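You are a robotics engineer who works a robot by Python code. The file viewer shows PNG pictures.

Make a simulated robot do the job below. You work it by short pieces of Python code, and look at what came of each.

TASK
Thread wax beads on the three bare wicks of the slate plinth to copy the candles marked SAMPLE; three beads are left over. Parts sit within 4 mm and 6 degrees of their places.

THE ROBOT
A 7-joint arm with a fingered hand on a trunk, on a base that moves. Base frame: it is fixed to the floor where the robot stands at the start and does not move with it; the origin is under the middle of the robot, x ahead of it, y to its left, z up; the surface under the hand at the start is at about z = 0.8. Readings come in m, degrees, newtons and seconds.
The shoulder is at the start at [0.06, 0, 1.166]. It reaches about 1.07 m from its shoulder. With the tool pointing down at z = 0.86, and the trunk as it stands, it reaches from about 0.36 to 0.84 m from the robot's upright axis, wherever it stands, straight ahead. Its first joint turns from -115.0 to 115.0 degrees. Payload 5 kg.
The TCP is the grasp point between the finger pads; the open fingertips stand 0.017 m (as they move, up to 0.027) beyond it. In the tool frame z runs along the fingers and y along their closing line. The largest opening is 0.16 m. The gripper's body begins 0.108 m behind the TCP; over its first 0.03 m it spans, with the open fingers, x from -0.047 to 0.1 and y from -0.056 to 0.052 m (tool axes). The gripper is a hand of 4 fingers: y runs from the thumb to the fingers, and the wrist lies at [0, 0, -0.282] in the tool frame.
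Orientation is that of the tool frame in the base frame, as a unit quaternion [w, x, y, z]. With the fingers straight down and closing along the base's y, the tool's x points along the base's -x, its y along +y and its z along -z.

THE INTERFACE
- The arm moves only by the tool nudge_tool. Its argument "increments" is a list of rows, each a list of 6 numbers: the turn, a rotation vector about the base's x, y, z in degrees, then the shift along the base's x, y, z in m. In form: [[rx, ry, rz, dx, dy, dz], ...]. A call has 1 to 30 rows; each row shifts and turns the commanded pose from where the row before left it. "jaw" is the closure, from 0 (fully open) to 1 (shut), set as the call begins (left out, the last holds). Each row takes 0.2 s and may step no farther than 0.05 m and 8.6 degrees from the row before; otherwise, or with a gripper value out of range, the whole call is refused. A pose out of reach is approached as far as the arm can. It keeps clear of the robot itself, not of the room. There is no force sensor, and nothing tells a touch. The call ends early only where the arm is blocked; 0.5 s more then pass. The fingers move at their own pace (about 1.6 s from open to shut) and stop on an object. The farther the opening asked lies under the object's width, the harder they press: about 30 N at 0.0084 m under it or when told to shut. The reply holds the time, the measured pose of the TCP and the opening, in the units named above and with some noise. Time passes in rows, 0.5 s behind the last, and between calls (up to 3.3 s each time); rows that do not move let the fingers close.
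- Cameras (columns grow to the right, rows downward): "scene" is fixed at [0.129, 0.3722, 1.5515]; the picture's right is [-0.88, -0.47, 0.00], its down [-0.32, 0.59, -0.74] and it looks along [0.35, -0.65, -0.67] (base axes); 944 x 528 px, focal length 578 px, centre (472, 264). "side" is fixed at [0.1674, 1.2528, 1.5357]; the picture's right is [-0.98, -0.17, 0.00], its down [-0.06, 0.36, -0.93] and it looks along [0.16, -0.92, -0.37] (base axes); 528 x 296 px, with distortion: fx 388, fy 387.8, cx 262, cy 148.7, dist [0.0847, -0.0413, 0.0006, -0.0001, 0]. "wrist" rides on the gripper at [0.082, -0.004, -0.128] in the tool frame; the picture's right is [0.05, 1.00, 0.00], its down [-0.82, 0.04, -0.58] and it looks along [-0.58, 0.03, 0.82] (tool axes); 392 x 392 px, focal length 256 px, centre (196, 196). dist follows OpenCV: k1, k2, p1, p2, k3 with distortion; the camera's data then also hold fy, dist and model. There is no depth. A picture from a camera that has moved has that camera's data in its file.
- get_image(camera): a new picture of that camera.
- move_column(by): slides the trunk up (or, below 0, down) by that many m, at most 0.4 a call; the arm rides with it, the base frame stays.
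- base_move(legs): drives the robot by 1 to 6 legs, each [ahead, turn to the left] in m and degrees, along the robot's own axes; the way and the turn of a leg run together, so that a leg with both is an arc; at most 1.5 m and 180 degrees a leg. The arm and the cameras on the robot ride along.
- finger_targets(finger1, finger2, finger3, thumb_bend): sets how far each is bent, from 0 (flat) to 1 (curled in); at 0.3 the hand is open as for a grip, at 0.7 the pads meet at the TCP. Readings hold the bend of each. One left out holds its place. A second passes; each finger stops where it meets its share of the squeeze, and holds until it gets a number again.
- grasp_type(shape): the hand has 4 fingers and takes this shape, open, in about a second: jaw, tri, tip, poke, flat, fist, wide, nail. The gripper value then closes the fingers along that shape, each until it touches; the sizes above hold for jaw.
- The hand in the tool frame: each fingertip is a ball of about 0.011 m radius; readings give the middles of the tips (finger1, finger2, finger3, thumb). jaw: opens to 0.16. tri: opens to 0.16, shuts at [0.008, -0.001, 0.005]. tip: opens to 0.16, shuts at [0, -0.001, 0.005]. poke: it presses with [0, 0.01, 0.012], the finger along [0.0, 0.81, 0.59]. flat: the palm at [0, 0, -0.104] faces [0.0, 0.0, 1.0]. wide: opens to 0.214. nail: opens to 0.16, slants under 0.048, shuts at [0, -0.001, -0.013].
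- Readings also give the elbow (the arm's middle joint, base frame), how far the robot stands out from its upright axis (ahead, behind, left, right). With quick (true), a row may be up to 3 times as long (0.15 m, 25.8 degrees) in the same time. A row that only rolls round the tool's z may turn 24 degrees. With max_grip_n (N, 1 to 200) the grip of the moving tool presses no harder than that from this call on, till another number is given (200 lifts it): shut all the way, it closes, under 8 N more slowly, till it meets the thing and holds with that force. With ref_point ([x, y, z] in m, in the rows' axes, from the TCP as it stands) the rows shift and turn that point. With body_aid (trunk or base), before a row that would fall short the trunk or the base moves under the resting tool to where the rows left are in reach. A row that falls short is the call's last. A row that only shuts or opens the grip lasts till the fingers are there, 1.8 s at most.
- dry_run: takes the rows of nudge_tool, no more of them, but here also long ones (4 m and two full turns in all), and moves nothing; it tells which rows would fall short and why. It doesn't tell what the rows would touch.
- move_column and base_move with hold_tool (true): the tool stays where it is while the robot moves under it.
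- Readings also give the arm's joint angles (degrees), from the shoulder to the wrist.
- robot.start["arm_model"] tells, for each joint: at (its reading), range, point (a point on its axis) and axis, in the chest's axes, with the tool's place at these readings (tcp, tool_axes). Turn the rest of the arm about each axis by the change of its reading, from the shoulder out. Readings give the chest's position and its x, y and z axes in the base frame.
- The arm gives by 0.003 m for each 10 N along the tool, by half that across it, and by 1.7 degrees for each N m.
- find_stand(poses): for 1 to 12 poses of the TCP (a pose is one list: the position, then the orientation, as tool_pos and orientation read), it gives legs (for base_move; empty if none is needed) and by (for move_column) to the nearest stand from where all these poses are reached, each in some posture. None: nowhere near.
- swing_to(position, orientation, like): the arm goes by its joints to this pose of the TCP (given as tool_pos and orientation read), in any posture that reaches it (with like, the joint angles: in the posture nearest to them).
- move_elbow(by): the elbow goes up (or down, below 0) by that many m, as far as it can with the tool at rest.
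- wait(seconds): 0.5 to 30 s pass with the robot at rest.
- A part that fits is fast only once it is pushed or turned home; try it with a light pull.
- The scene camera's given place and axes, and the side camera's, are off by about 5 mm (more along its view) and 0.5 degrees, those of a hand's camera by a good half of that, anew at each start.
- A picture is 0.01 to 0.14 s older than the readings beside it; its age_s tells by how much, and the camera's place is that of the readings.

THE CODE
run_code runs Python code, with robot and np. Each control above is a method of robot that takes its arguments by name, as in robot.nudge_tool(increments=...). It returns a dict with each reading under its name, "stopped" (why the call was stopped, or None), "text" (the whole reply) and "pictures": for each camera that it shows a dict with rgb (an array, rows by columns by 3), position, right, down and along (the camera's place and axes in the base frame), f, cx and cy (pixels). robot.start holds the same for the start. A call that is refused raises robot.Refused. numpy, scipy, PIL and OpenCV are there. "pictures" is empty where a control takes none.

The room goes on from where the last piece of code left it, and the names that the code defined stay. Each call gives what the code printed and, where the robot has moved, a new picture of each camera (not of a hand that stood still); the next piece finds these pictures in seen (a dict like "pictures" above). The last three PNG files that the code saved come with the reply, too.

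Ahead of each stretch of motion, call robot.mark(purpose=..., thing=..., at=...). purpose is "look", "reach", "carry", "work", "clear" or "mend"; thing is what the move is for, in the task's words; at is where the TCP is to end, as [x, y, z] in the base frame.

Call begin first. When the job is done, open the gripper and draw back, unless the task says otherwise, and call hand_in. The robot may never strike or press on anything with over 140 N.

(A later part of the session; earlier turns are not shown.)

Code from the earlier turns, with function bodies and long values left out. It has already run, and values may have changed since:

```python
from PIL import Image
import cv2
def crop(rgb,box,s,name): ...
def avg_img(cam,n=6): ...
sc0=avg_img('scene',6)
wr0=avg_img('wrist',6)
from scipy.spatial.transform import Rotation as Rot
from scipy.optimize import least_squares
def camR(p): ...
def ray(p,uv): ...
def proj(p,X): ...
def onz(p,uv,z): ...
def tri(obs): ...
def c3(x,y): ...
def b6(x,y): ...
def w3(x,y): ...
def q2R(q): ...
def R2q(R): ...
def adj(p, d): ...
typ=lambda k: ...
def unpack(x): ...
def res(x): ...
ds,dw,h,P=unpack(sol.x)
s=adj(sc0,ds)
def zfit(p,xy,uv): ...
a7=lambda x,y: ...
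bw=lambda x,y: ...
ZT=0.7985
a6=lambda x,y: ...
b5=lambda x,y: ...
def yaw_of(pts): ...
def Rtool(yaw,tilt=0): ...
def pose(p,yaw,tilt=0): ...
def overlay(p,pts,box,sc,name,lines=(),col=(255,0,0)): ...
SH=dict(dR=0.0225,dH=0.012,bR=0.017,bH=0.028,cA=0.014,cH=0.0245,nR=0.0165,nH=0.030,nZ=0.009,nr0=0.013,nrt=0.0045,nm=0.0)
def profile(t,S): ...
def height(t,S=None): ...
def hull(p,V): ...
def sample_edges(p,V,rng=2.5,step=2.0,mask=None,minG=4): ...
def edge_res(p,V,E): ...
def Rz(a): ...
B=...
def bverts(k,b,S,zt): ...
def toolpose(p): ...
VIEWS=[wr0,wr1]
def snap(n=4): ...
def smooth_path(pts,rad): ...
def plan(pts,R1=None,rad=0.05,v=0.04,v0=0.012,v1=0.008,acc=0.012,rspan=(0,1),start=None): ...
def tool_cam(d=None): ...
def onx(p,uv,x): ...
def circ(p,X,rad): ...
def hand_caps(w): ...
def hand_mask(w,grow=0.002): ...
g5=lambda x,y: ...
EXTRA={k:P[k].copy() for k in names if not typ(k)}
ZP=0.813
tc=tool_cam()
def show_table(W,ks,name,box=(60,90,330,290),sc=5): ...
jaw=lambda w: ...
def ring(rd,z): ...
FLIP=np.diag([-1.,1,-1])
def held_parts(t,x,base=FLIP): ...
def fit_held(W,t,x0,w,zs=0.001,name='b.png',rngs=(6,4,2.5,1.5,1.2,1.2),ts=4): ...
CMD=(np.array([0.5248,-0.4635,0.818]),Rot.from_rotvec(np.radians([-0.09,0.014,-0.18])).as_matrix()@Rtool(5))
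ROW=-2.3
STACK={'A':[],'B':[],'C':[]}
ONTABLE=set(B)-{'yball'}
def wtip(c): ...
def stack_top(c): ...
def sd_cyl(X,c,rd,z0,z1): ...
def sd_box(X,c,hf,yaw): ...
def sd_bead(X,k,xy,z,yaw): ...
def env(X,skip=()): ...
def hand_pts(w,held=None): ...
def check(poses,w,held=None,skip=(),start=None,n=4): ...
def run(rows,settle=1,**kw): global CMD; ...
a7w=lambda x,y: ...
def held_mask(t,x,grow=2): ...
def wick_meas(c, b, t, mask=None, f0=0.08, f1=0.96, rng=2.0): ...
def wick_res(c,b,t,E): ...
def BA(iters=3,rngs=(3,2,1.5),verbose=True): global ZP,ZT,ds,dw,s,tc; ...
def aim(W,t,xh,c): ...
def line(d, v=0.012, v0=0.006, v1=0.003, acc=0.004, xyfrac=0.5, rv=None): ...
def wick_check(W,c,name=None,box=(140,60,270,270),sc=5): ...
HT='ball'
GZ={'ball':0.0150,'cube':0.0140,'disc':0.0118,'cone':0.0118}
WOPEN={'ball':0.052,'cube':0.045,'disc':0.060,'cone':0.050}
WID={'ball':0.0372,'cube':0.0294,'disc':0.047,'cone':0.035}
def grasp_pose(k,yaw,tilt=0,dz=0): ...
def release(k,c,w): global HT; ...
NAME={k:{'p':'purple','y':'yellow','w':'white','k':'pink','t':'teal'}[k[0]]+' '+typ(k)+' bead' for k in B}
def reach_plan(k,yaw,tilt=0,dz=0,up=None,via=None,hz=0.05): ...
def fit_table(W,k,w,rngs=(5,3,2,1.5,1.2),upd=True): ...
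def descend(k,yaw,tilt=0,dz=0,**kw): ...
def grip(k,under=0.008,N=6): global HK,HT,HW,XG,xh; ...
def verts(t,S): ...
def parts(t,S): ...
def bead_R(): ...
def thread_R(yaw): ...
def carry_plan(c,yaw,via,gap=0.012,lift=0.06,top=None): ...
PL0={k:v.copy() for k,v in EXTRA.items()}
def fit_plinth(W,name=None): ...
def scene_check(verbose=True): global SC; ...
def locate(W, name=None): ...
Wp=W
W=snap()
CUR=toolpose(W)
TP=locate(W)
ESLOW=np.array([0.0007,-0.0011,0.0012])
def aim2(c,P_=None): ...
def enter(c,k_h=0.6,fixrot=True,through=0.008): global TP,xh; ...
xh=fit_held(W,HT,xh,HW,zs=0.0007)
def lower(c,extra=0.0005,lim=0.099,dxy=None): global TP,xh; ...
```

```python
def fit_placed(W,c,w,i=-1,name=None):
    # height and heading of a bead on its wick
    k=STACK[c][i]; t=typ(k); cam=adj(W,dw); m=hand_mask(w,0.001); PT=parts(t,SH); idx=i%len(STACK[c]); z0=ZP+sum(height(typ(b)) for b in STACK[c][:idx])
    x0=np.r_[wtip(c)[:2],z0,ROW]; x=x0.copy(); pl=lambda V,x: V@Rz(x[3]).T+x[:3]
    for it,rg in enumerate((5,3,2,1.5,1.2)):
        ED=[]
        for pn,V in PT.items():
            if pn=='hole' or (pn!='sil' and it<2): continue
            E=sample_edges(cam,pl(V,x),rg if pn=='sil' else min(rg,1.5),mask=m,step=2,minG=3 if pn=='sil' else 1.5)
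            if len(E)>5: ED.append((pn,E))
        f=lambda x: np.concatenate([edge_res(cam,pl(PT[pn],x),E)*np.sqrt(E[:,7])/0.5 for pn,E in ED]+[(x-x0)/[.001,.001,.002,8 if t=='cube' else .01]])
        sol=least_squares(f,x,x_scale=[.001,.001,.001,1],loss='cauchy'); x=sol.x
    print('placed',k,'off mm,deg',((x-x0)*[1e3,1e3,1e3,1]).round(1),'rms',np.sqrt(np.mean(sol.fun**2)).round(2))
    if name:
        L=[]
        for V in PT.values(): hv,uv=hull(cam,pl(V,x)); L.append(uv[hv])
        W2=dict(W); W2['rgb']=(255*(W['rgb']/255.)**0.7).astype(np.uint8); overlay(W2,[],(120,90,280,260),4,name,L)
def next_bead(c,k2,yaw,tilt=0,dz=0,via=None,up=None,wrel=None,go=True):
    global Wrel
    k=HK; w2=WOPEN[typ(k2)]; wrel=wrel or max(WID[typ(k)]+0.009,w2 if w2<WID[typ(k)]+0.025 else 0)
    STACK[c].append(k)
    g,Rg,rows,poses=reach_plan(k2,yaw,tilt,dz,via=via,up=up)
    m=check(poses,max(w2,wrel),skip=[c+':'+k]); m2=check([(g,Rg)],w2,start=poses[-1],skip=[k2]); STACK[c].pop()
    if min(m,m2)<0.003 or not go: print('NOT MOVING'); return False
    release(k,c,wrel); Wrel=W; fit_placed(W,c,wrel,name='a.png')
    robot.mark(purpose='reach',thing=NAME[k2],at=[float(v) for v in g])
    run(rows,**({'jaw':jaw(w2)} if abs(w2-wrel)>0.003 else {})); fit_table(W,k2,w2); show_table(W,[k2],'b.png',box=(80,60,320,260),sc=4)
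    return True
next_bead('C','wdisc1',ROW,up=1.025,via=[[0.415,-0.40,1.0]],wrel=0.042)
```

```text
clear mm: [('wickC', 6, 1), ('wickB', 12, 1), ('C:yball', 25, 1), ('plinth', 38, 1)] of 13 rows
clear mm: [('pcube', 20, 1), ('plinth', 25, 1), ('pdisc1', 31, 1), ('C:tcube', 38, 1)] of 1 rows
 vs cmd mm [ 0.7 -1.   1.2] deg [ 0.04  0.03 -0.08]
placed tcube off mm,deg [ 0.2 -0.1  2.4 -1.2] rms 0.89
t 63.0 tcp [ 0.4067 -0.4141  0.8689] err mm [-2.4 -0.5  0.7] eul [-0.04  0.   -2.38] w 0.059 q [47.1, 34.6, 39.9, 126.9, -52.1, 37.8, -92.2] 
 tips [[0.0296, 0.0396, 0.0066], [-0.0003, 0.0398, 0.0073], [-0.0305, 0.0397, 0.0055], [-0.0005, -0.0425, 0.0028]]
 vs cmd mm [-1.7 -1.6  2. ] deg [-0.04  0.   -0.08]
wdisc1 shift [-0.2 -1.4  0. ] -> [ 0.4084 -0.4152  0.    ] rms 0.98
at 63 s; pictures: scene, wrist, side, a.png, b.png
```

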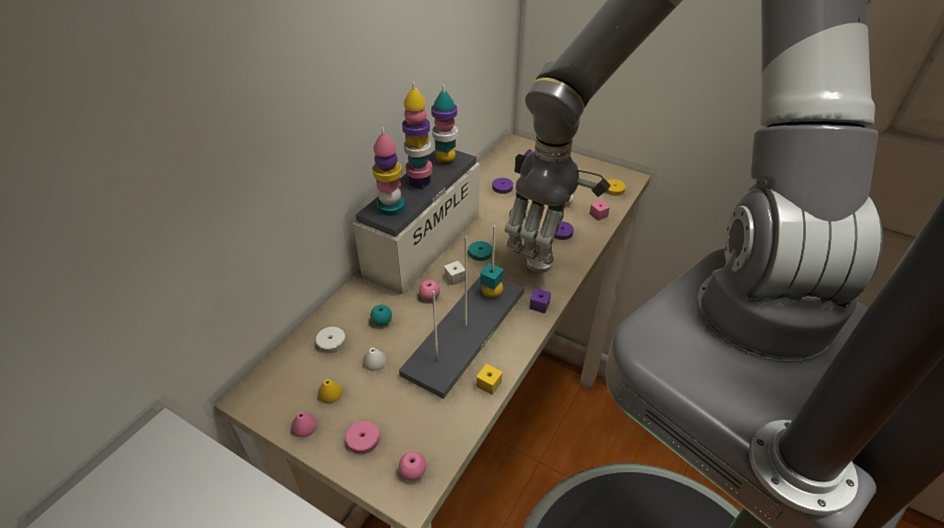

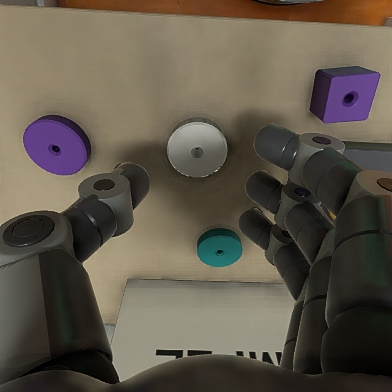

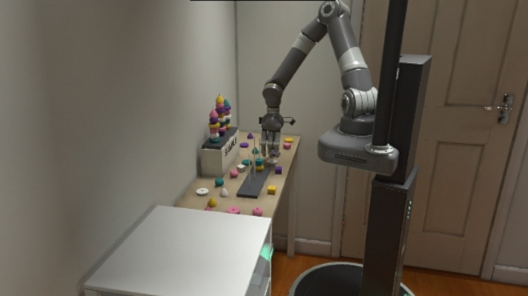

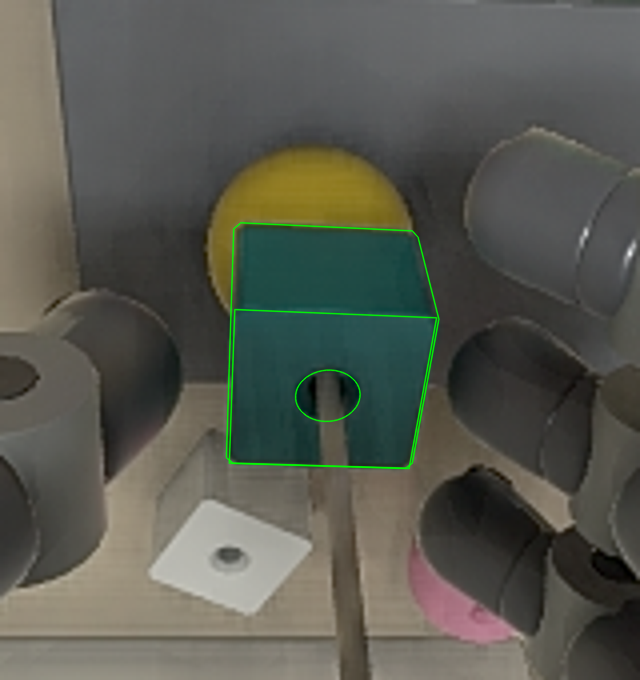

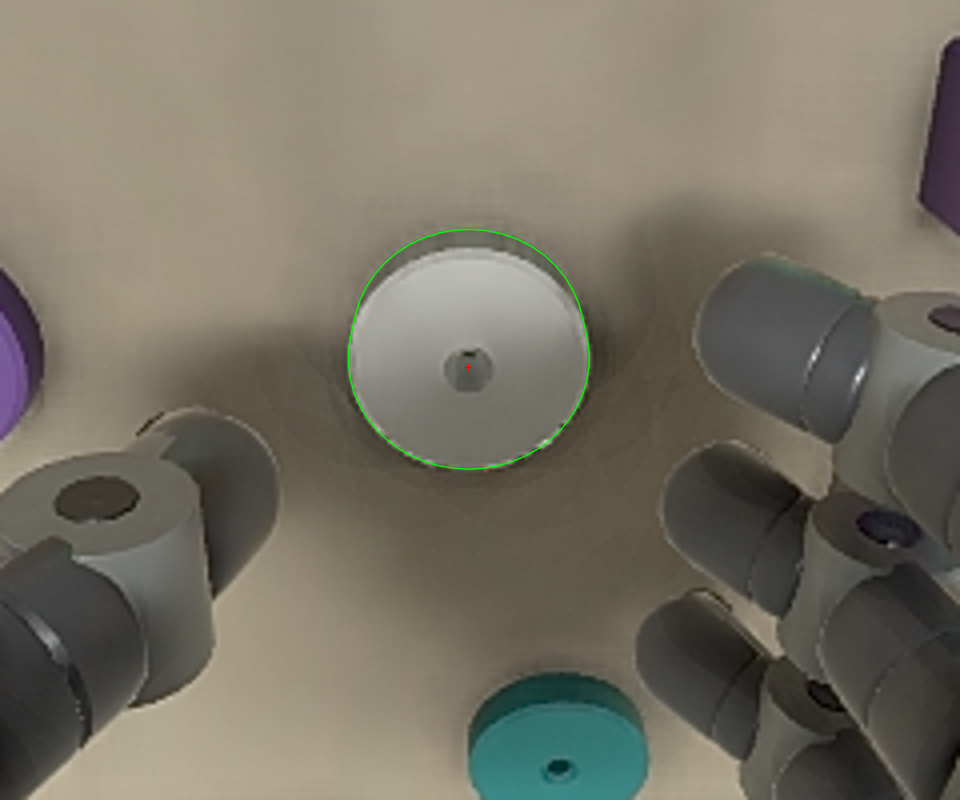

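```python
w0=adj(wr0,dw)
a=tri([(s,a7(657,150)),(w0,bw(215,668))]); b=tri([(s,a7(447,132)),(w0,bw(676,896))]); c_=tri([(s,a7(884,612)),(w0,bw(88,50))]); d_=tri([(s,a7(655,98)),(w0,bw(213,734))])
print(a,b,c_,d_)
SC=avg_img('scene',6); L=[]
def stack_lines(cam,xy,z,ks,S=SH):
    L=[]
    for k in ks:
        t=typ(k); hv,uv=hull(cam,verts(t,S)@Rz(ROW).T+np.r_[xy[:2],z]); L.append(uv[hv]); z+=height(t,S)
    return L
SEQ={'A':['tdisc','wball','kcube','ydisc','pball','kcone'],'B':['pcube','kdisc','tball','wdisc2','ycube','pdisc2','kball2','ycone'],'C':['yball','tcube','wdisc1','kball1','pdisc1','tcone']}
i1=overlay(SC,[],(470,250,515,310),14,None,stack_lines(s,wtip('C'),ZP,STACK['C']))
i2=overlay(sc0,[],(395,75,470,195),7,None,stack_lines(s,a[0],c_[0][2],SEQ['C'])+stack_lines(s,b[0],c_[0][2],SEQ['B']))
Image.fromarray(np.hstack([i1,i2])).save('a.png')
overlay(wr0,[],(145,215,290,365),7,'b.png',stack_lines(w0,a[0],c_[0][2],SEQ['C'])+stack_lines(w0,b[0],c_[0][2],SEQ['B']))
```

```text
(array([ 0.63414535, -0.4477716 ,  1.08830778]), [array([0. , 0.1]), array([-0. ,  0.1])]) (array([ 0.63727519, -0.3599921 ,  1.12873946]), [array([0.1, 0.3]), array([-0. ,  0.5])]) (array([ 0.59032751, -0.49094429,  0.94295642]), [array([-0., -0.]), array([ 0., -0.])]) (array([ 0.6339794 , -0.44728774,  1.10225021]), [array([0. , 0.1]), array([-0.1,  0.2])])
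at 63 s; pictures: a.png, b.png
```

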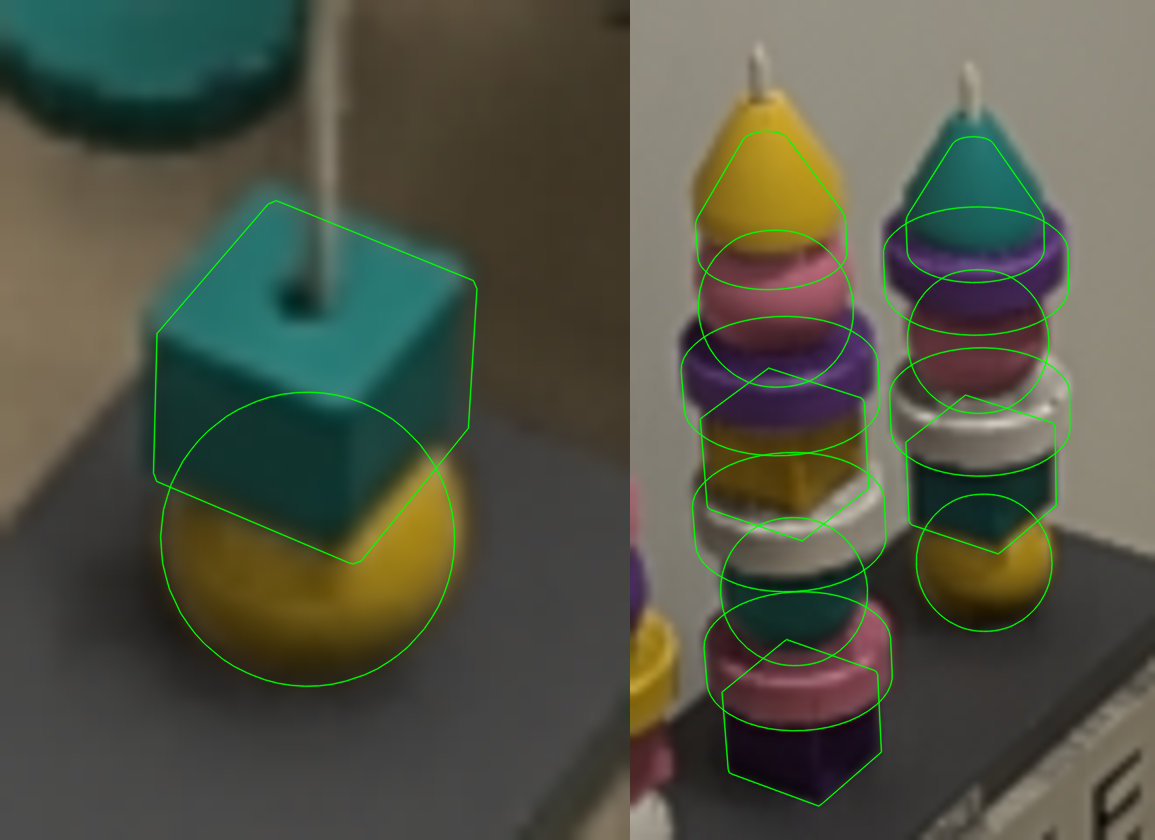

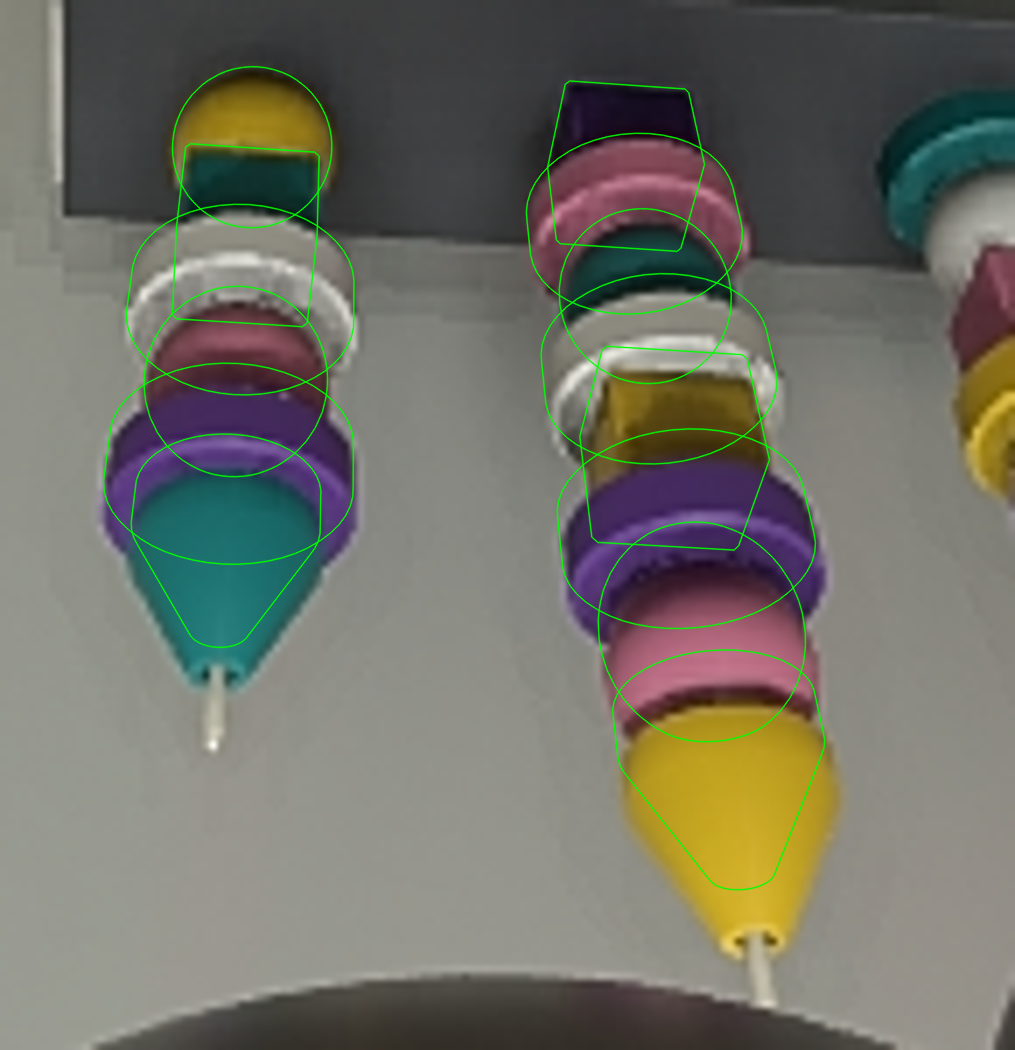

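```python
PITCH={'ball':0.0305,'cube':0.0273,'disc':0.0131,'cone':0.0305}
def stack_top(c): return ZP+0.0005+sum(PITCH[typ(k)] for k in STACK[c])
GZ['disc']=0.0112
def descend(k,yaw,tilt=0,dz=0,k_h=0.6,**kw):
    g,R=grasp_pose(k,yaw,tilt,dz); d=g-CUR[0]-k_h*(ESLOW-(CUR[0]-CMD[0])); rv=np.degrees(Rot.from_matrix(R@CUR[1].T).as_rotvec())
    rows=line(d,v=0.016,v0=0.009,v1=0.003,acc=0.005,xyfrac=0.55,rv=rv)
    r=run(rows,settle=0,**kw); p,R=CUR; fit_table(W,k,WOPEN[typ(k)],rngs=(3,2,1.5,1.2))
    print('bead in tool mm',(R.T@(np.r_[B[k][:2],ZT+height(typ(k))/2]-p)*1e3).round(1),'lowest tips over table mm',[round(float((p+R@t)[2]-rd-ZT)*1e3,1) for t,rd in zip(np.array(r['fingertips']),[.011,.011,.011,.013])])
descend('wdisc1',ROW); show_table(W,['wdisc1'],'a.png',box=(90,100,310,270),sc=6)
```

```text
t 64.6 tcp [ 0.4087 -0.4151  0.8184] err mm [1.5 0.2 0.6] eul [ 0.08 -0.05 -2.34] w 0.059 q [41.1, 40.4, 32.7, 125.8, -57.6, 31.7, -84.6] 
 tips [[0.0296, 0.0396, 0.0066], [-0.0003, 0.0398, 0.0073], [-0.0305, 0.0397, 0.0055], [-0.0005, -0.0425, 0.0028]]
 vs cmd mm [-0.2 -1.4  2.6] deg [ 0.04 -0.05 -0.12]
wdisc1 shift [ 0.1  0.7 -0. ] -> [ 0.4084 -0.4145  0.    ] rms 0.9
bead in tool mm [ 0.3  0.6 12.1] lowest tips over table mm [0.5, -0.2, 1.7, 2.2]
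at 65 s; pictures: scene, wrist, side, a.png
```

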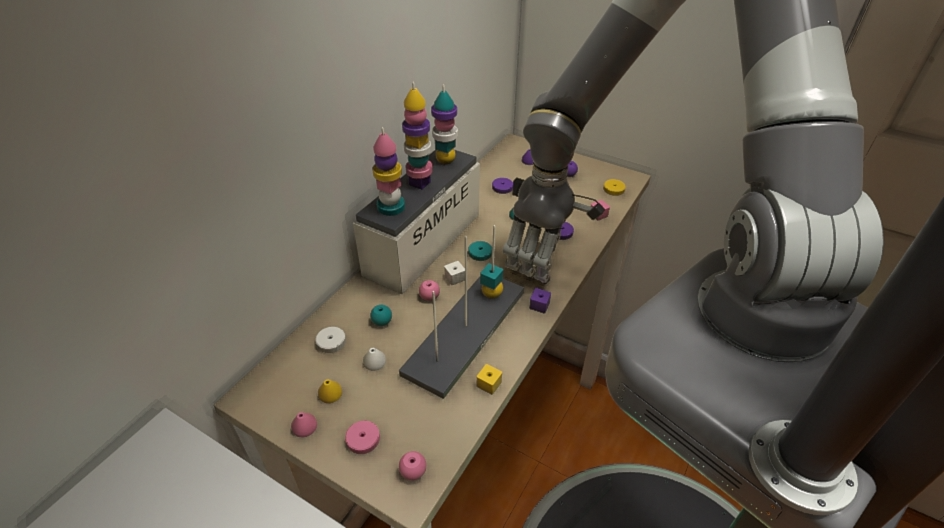

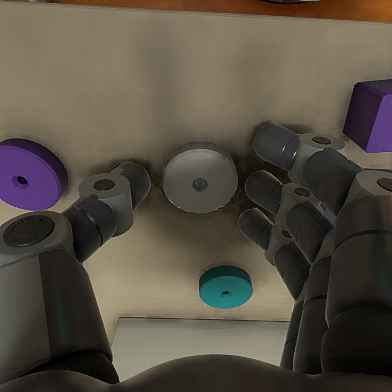

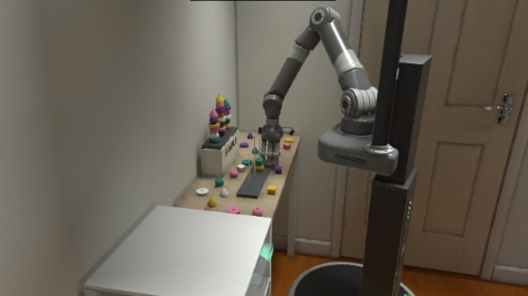

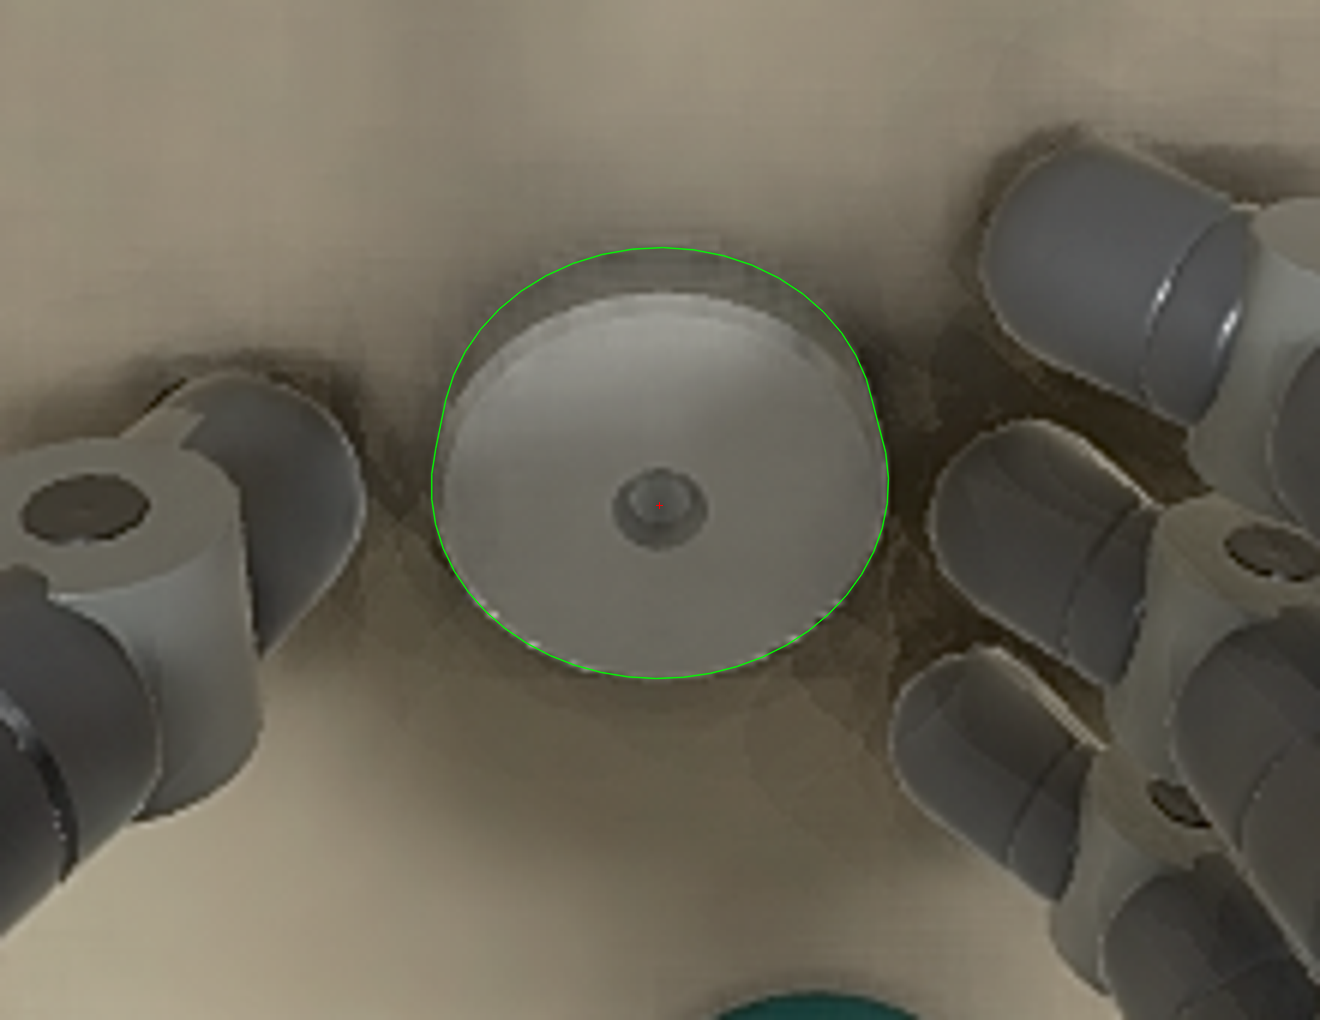

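```python
run([[0,0,0,0,0,-0.002]],settle=0); grip('wdisc1',under=0.007)
```

```text
t 65.2 tcp [ 0.4087 -0.4147  0.8169] err mm [-0.   0.3  0.5] eul [ 0.19 -0.12 -2.47] w 0.0595 q [41.1, 40.6, 32.6, 125.8, -57.6, 31.6, -84.5] 
 tips [[0.0296, 0.0396, 0.0066], [-0.0003, 0.0399, 0.0054], [-0.0305, 0.0397, 0.0055], [0.0008, -0.0443, 0.0038]]
 vs cmd mm [-0.3 -1.1  3.1] deg [ 0.14 -0.12 -0.26]
t 65.9 tcp [ 0.4097 -0.4149  0.8176] err mm [ 1.  -0.2  0.8] eul [-0.2  -0.04 -2.42] w 0.0472 q [40.8, 40.5, 32.4, 125.8, -57.8, 31.5, -84.1] 
 tips [[0.0301, 0.032, 0.0063], [-0.0002, 0.0338, 0.0058], [-0.0294, 0.0318, 0.0063], [0.0004, -0.0378, 0.005]]
 vs cmd mm [ 0.7 -1.2  3.9] deg [-0.24 -0.03 -0.21]
held disc mid mm [ 0.95 -0.39 11.11] rot deg [-0.1 -1.2  0. ] rms 0.65 201
before closing mm [ 1.3  0.5 11.4] [-0.2  0.   0. ]
at 66 s; pictures: scene, wrist, side, b.png
```

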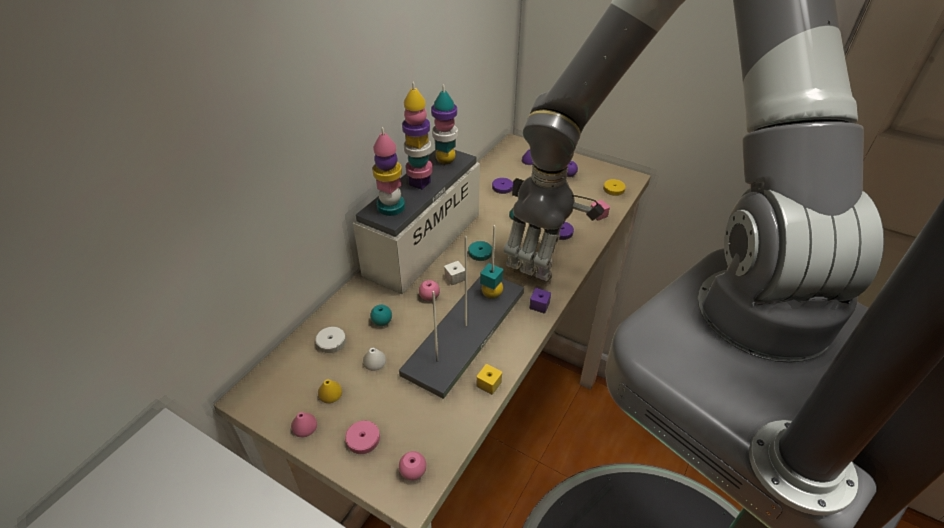

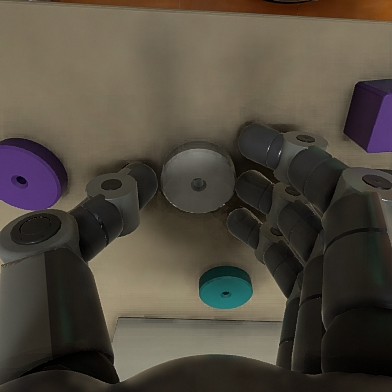

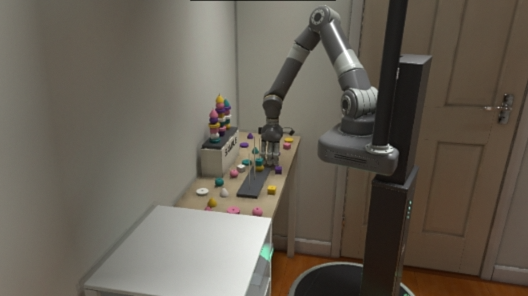

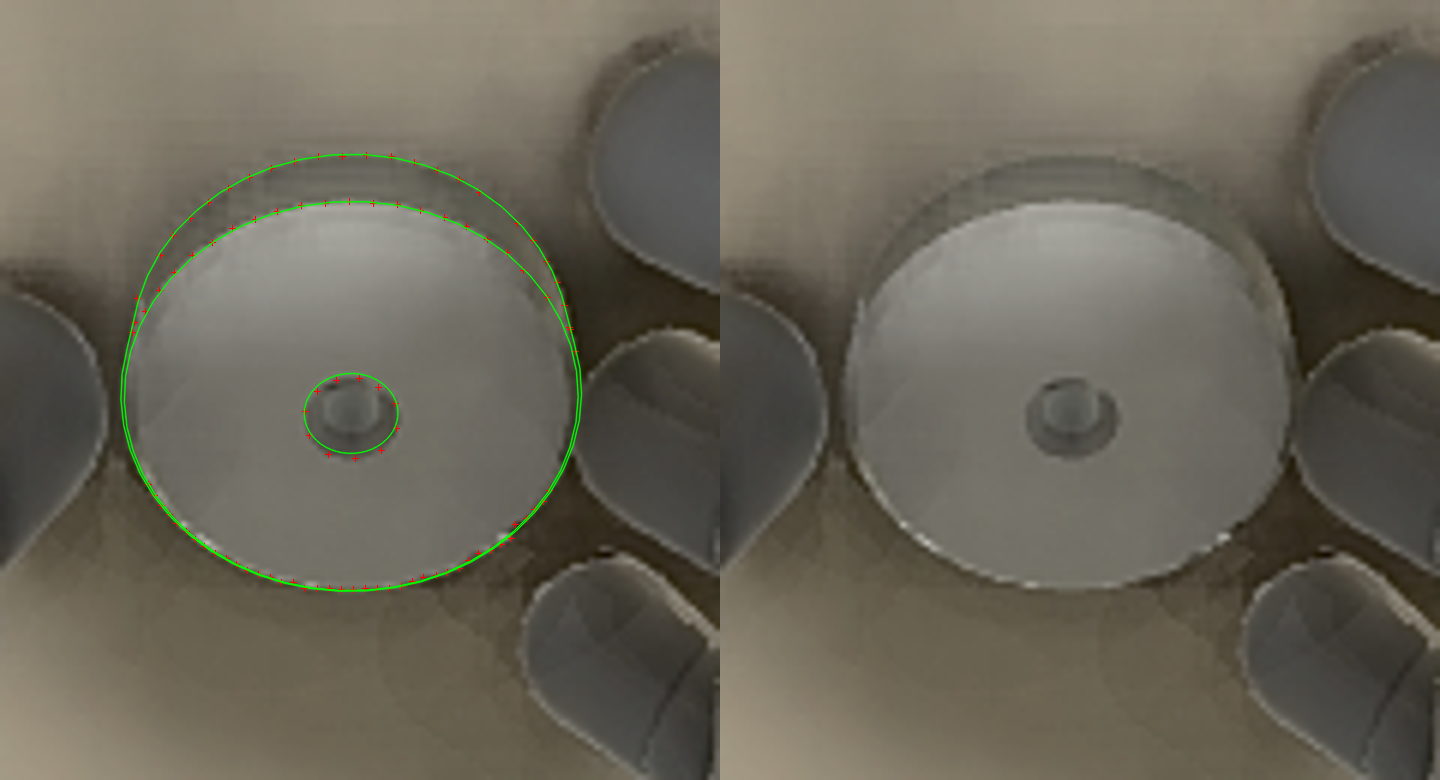

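```python
_profile0=profile
def profile(t,S):
    if t=='disc': R,H=S['dR'],S['dH']; b=0.0014; return np.array([(R-b,0),(R,b),(R,H-b),(R-b,H)])
    return _profile0(t,S)
_parts1=parts
def parts(t,S):
    o=_parts1(t,S)
    if t=='disc': o['top']=ring(S['dR']-0.0001,S['dH']-0.0013)
    return o
SH['dH']=0.0132
robot.mark(purpose='carry',thing=NAME[HK]+' to the right wick',at=[0.446,-0.285,0.892])
run([[0,0,0,0,0,0.0015]],settle=1); xh=fit_held(W,HT,xh-[0,0,0.0005,0,0,0],HW,zs=0.0007)
```

```text
t 66.8 tcp [ 0.4087 -0.4153  0.8169] err mm [-1.  -0.4 -2.2] eul [ 0.02 -0.   -2.32] w 0.0428 q [41.1, 40.5, 32.6, 125.8, -57.7, 31.5, -84.5] 
 tips [[0.0296, 0.0273, 0.0063], [-0.0003, 0.033, 0.0058], [-0.0295, 0.028, 0.0048], [0.0, -0.0343, 0.003]]
 vs cmd mm [-0.2 -1.6  1.6] deg [-0.02 -0.   -0.1 ]
held disc mid mm [1.07 0.57 9.85] rot deg [ 1.8 -0.1  0. ] rms 0.41 205
at 67 s; pictures: scene, wrist, side, b.png
```

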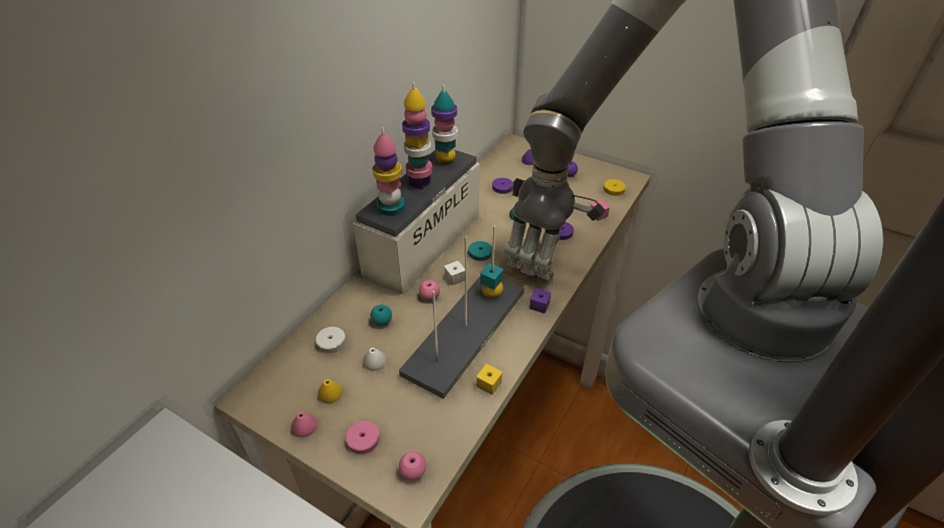

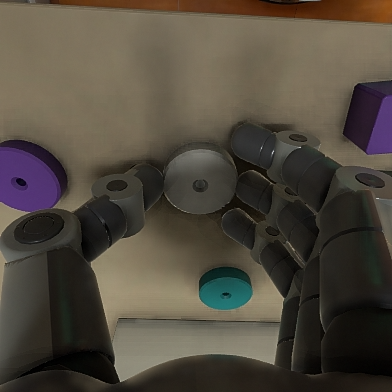

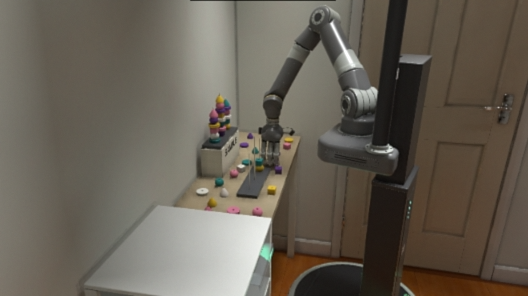

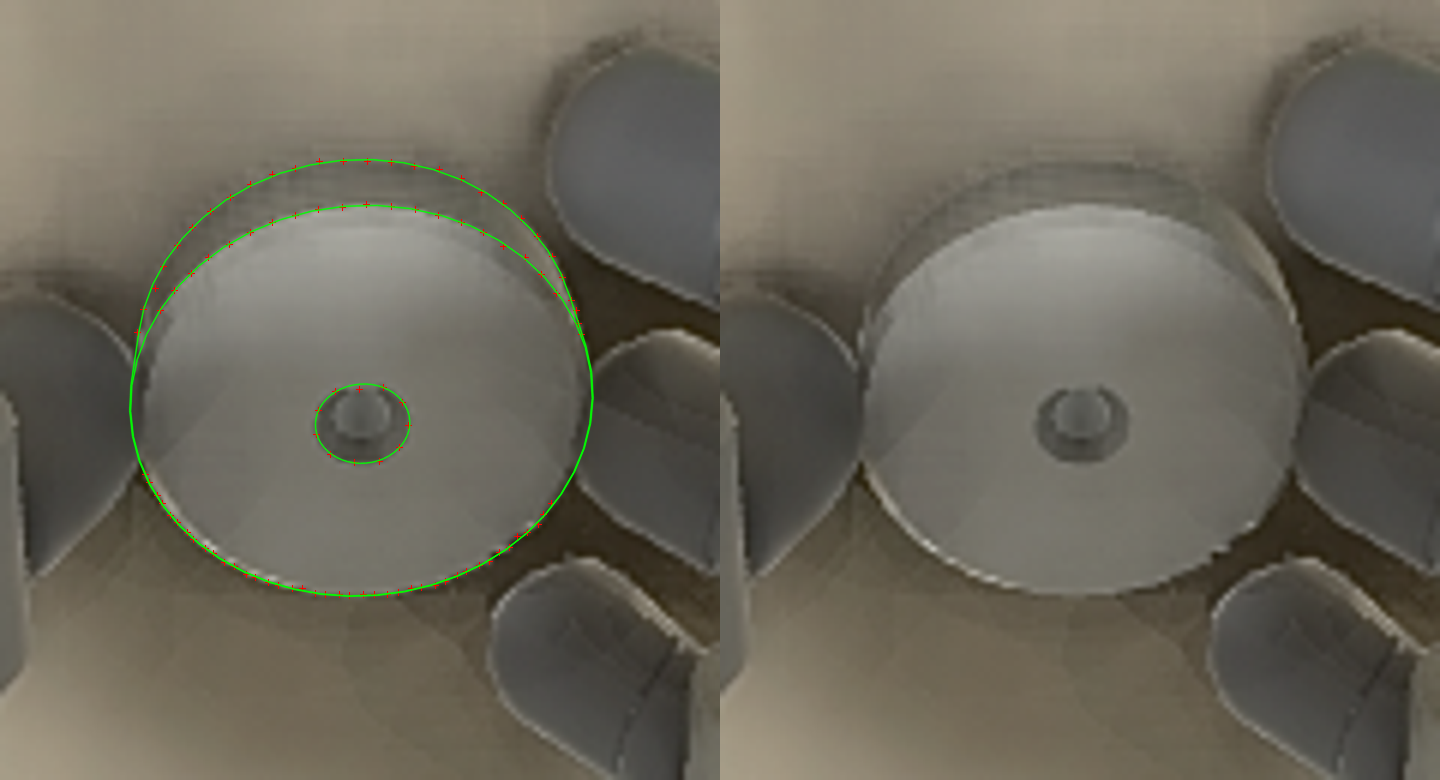

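```python
def nominal_rv(R,k):
    return Rot.from_matrix(R.T@Rz(B[k][2] if typ(k)=='cube' else np.degrees(np.arctan2(-R[0,1],R[1,1])))@FLIP.T).as_rotvec()
RVN=nominal_rv(CUR[1],HK)
def bead_R(shrink=True):
    d=xh[3:6]-RVN; n=np.degrees(np.linalg.norm(d[:2])); f=np.clip((n-1.0)/2.5,0,1) if shrink else 1
    return Rot.from_rotvec(RVN+d*[f,f,1]).as_matrix()@FLIP
WN={'A':'left','B':'middle','C':'right'}
def carry(c,yaw,via=(),top=None,lift=0.06,gap=0.012,go=True):
    global xh,TP
    hov,rows,poses=carry_plan(c,yaw,list(via),top=top,lift=lift,gap=gap)
    m=check(poses,HW,HK)
    if m<0.002 or not go: print('NOT MOVING'); return False
    zend=max(stack_top(c)+height(HT)/2+xh[2],wtip(c)[2]-0.099)
    robot.mark(purpose='carry',thing=NAME[HK]+' to the %s wick'%WN[c],at=[float(hov[0]),float(hov[1]),float(zend)])
    x0=xh.copy(); run(rows,settle=2); xh=fit_held(W,HT,xh,HW,zs=0.0007); TP=locate(W); aim2(c)
    print('moved in hand mm',((xh-x0)[:3]*1e3).round(1),'deg',np.degrees((xh-x0)[3:]).round(1)); return True
carry('C',ROW,via=[[0.42,-0.385,1.02]],top=1.035)
```

```text
clear mm: [('wickC', 13, 13), ('pcube', 27, 1), ('wickB', 28, 13), ('plinth', 30, 1)] of 13 rows
t 69.9 tcp [ 0.4478 -0.2846  0.9997] err mm [ 1.4  1.7 -0.7] eul [ 0.41  0.15 -2.36] w 0.0395 q [47.0, 18.0, 59.5, 126.2, -35.3, 54.3, -96.0] 
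 tips [[0.03, 0.0284, 0.006], [-0.0001, 0.0332, 0.0078], [-0.0299, 0.0284, 0.0061], [0.0009, -0.034, 0.0049]]
 vs cmd mm [1.2 0.1 0.9] deg [-0.14  0.12 -0.06]
held disc mid mm [ 0.82  0.22 11.83] rot deg [0.1 0.1 0. ] rms 0.53 204
cam fix deg [ 0.03 -0.11 -0.04] mm [ 0.3 -0.2 -1.5] | res {'plinth': 0.45, 'tcone': 0.08, 'pcube': 0.29, 'ycube': 0.27, 'pdisc1': 0.07, 'tdisc': 0.12} {'A': 0.1, 'B': -0.01}
 true tcp minus reported mm [-1.1 -0.   1.1]
AIM bottom-tip mm [-0.2  0.7 11. ] mid [-0.2  0.7] lean [ 0.2 -0.3] yaw-row 
moved in hand mm [-0.3 -0.4  2. ] deg [-1.7  0.2 -0. ]
at 70 s; pictures: scene, wrist, side, b.png
```

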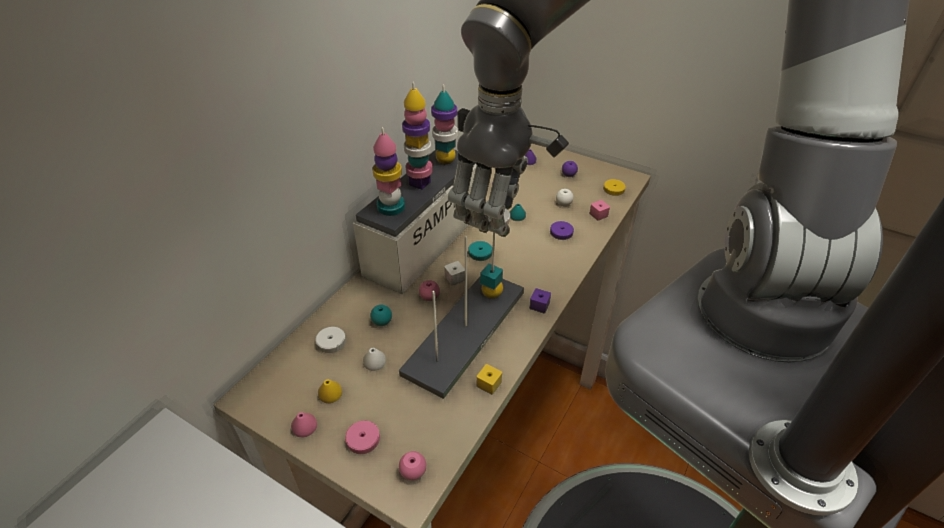

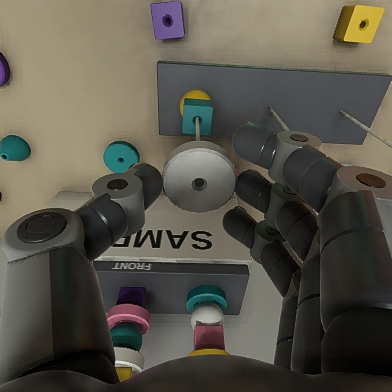

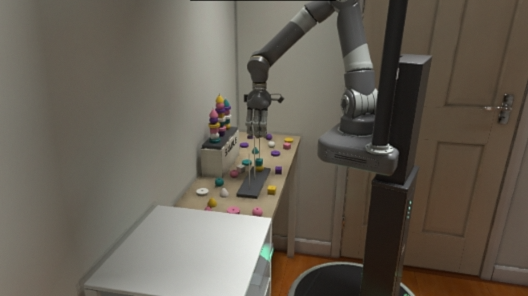

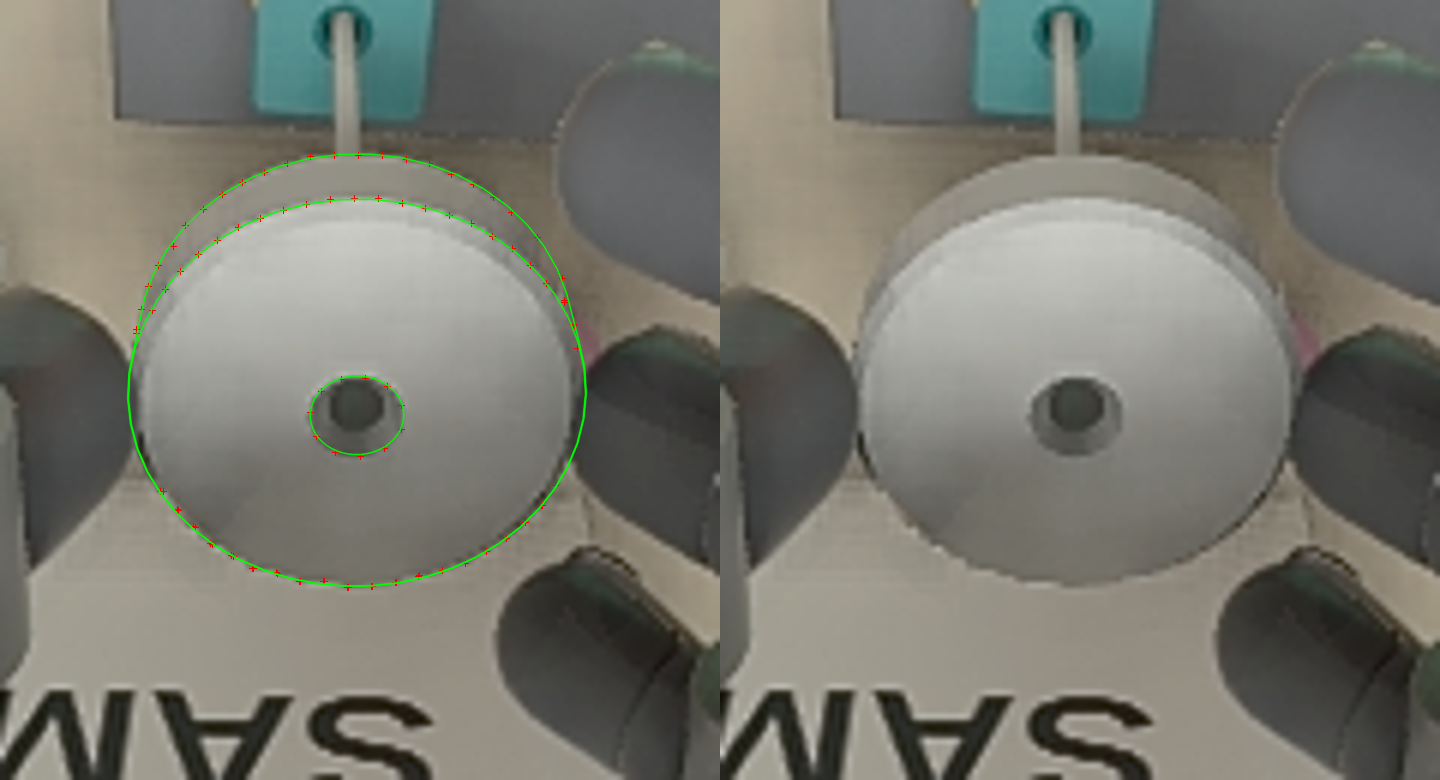

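```python
_loc0=locate
def locate(W):
    p,R=_loc0(W); p0,R0=toolpose(W); return p0+(p-p0)*[0.5,1,0.5],R
TP=(CUR[0]+(TP[0]-CUR[0])*[0.5,1,0.5],TP[1])
def thread(c,**kw):
    x0=xh.copy(); enter(c,**kw); Image.open('b.png').save('a.png'); d=xh-x0
    if abs(d[2])>0.0015 or np.degrees(np.abs(d[3:5]).max())>4: print('SHIFTED, pausing'); return False
    lower(c); return True
thread('C')
```

```text
AIM bottom-tip mm [ 0.3  0.7 10.4] mid [0.4 0.7] lean [ 0.2 -0.3] yaw-row 
corr mm [-0.1  0. ] rot [-0. -0.  0.]
t 71.7 tcp [ 0.4469 -0.2865  0.9679] err mm [-0.8 -1.9 -0.2] eul [ 0.39  0.1  -2.39] w 0.0395 q [43.7, 22.4, 56.5, 127.5, -40.2, 50.2, -89.5] 
 tips [[0.03, 0.0284, 0.006], [-0.0001, 0.0332, 0.0078], [-0.0299, 0.0284, 0.0061], [0.0009, -0.034, 0.0049]]
 vs cmd mm [ 0.3 -1.8  0.7] deg [-0.16  0.07 -0.09]
held disc mid mm [ 0.74  0.18 12.01] rot deg [0.3 0.1 0. ] rms 0.58 206
cam fix deg [-0.02 -0.03  0.06] mm [ 1.6  0.5 -1.7] | res {'plinth': 0.37, 'tcone': 0.11, 'pcube': 0.41, 'ycube': 0.19, 'tdisc': 0.16} {'A': 0.1}
 true tcp minus reported mm [-0.5  1.5  1.7]
AIM bottom-tip mm [ -0.2   0.4 -21.3] mid [-0.2  0.3] lean [ 0.1 -0.4] yaw-row 
moved in hand mm [-0.1 -0.   0.2] deg [ 0.2  0.  -0. ]
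AIM bottom-tip mm [ -0.2   0.4 -21.3] mid [-0.2  0.3] lean [ 0.1 -0.4] yaw-row 
down mm -75.5 left to slide 0.0
t 73.5 tcp [ 0.4463 -0.2854  0.8929] err mm [-0.7  0.8  0.5] eul [ 0.39  0.08 -2.31] w 0.0399 q [33.5, 31.2, 45.2, 129.0, -49.9, 40.2, -76.6] 
 tips [[0.03, 0.0284, 0.006], [-0.0001, 0.0332, 0.0078], [-0.0299, 0.0284, 0.0061], [0.0009, -0.034, 0.0049]]
 vs cmd mm [-0.3 -1.   1.2] deg [-0.17  0.05 -0.01]
held disc mid mm [ 0.32  0.07 13.03] rot deg [1.  0.1 0. ] rms 0.66 200
cam fix deg [-0.1  -0.15 -0.04] mm [0.2 0.2 0.6] | res {'plinth': 0.2, 'pcube': 0.18, 'kball1': 0.31, 'tdisc': 0.13, 'wcube': 0.19} {'C': -0.04}
 true tcp minus reported mm [ 0.8 -0.2 -0.2]
AIM bottom-tip mm [  0.3  -0.4 -98.2] mid [ 0.3 -0.4] lean [-0.  -0.2] yaw-row 
gap to stack mm -0.5 moved in hand mm [-0.4 -0.1  1. ] deg [ 0.7  0.  -0. ]
at 74 s; pictures: scene, wrist, side, a.png, b.png
```

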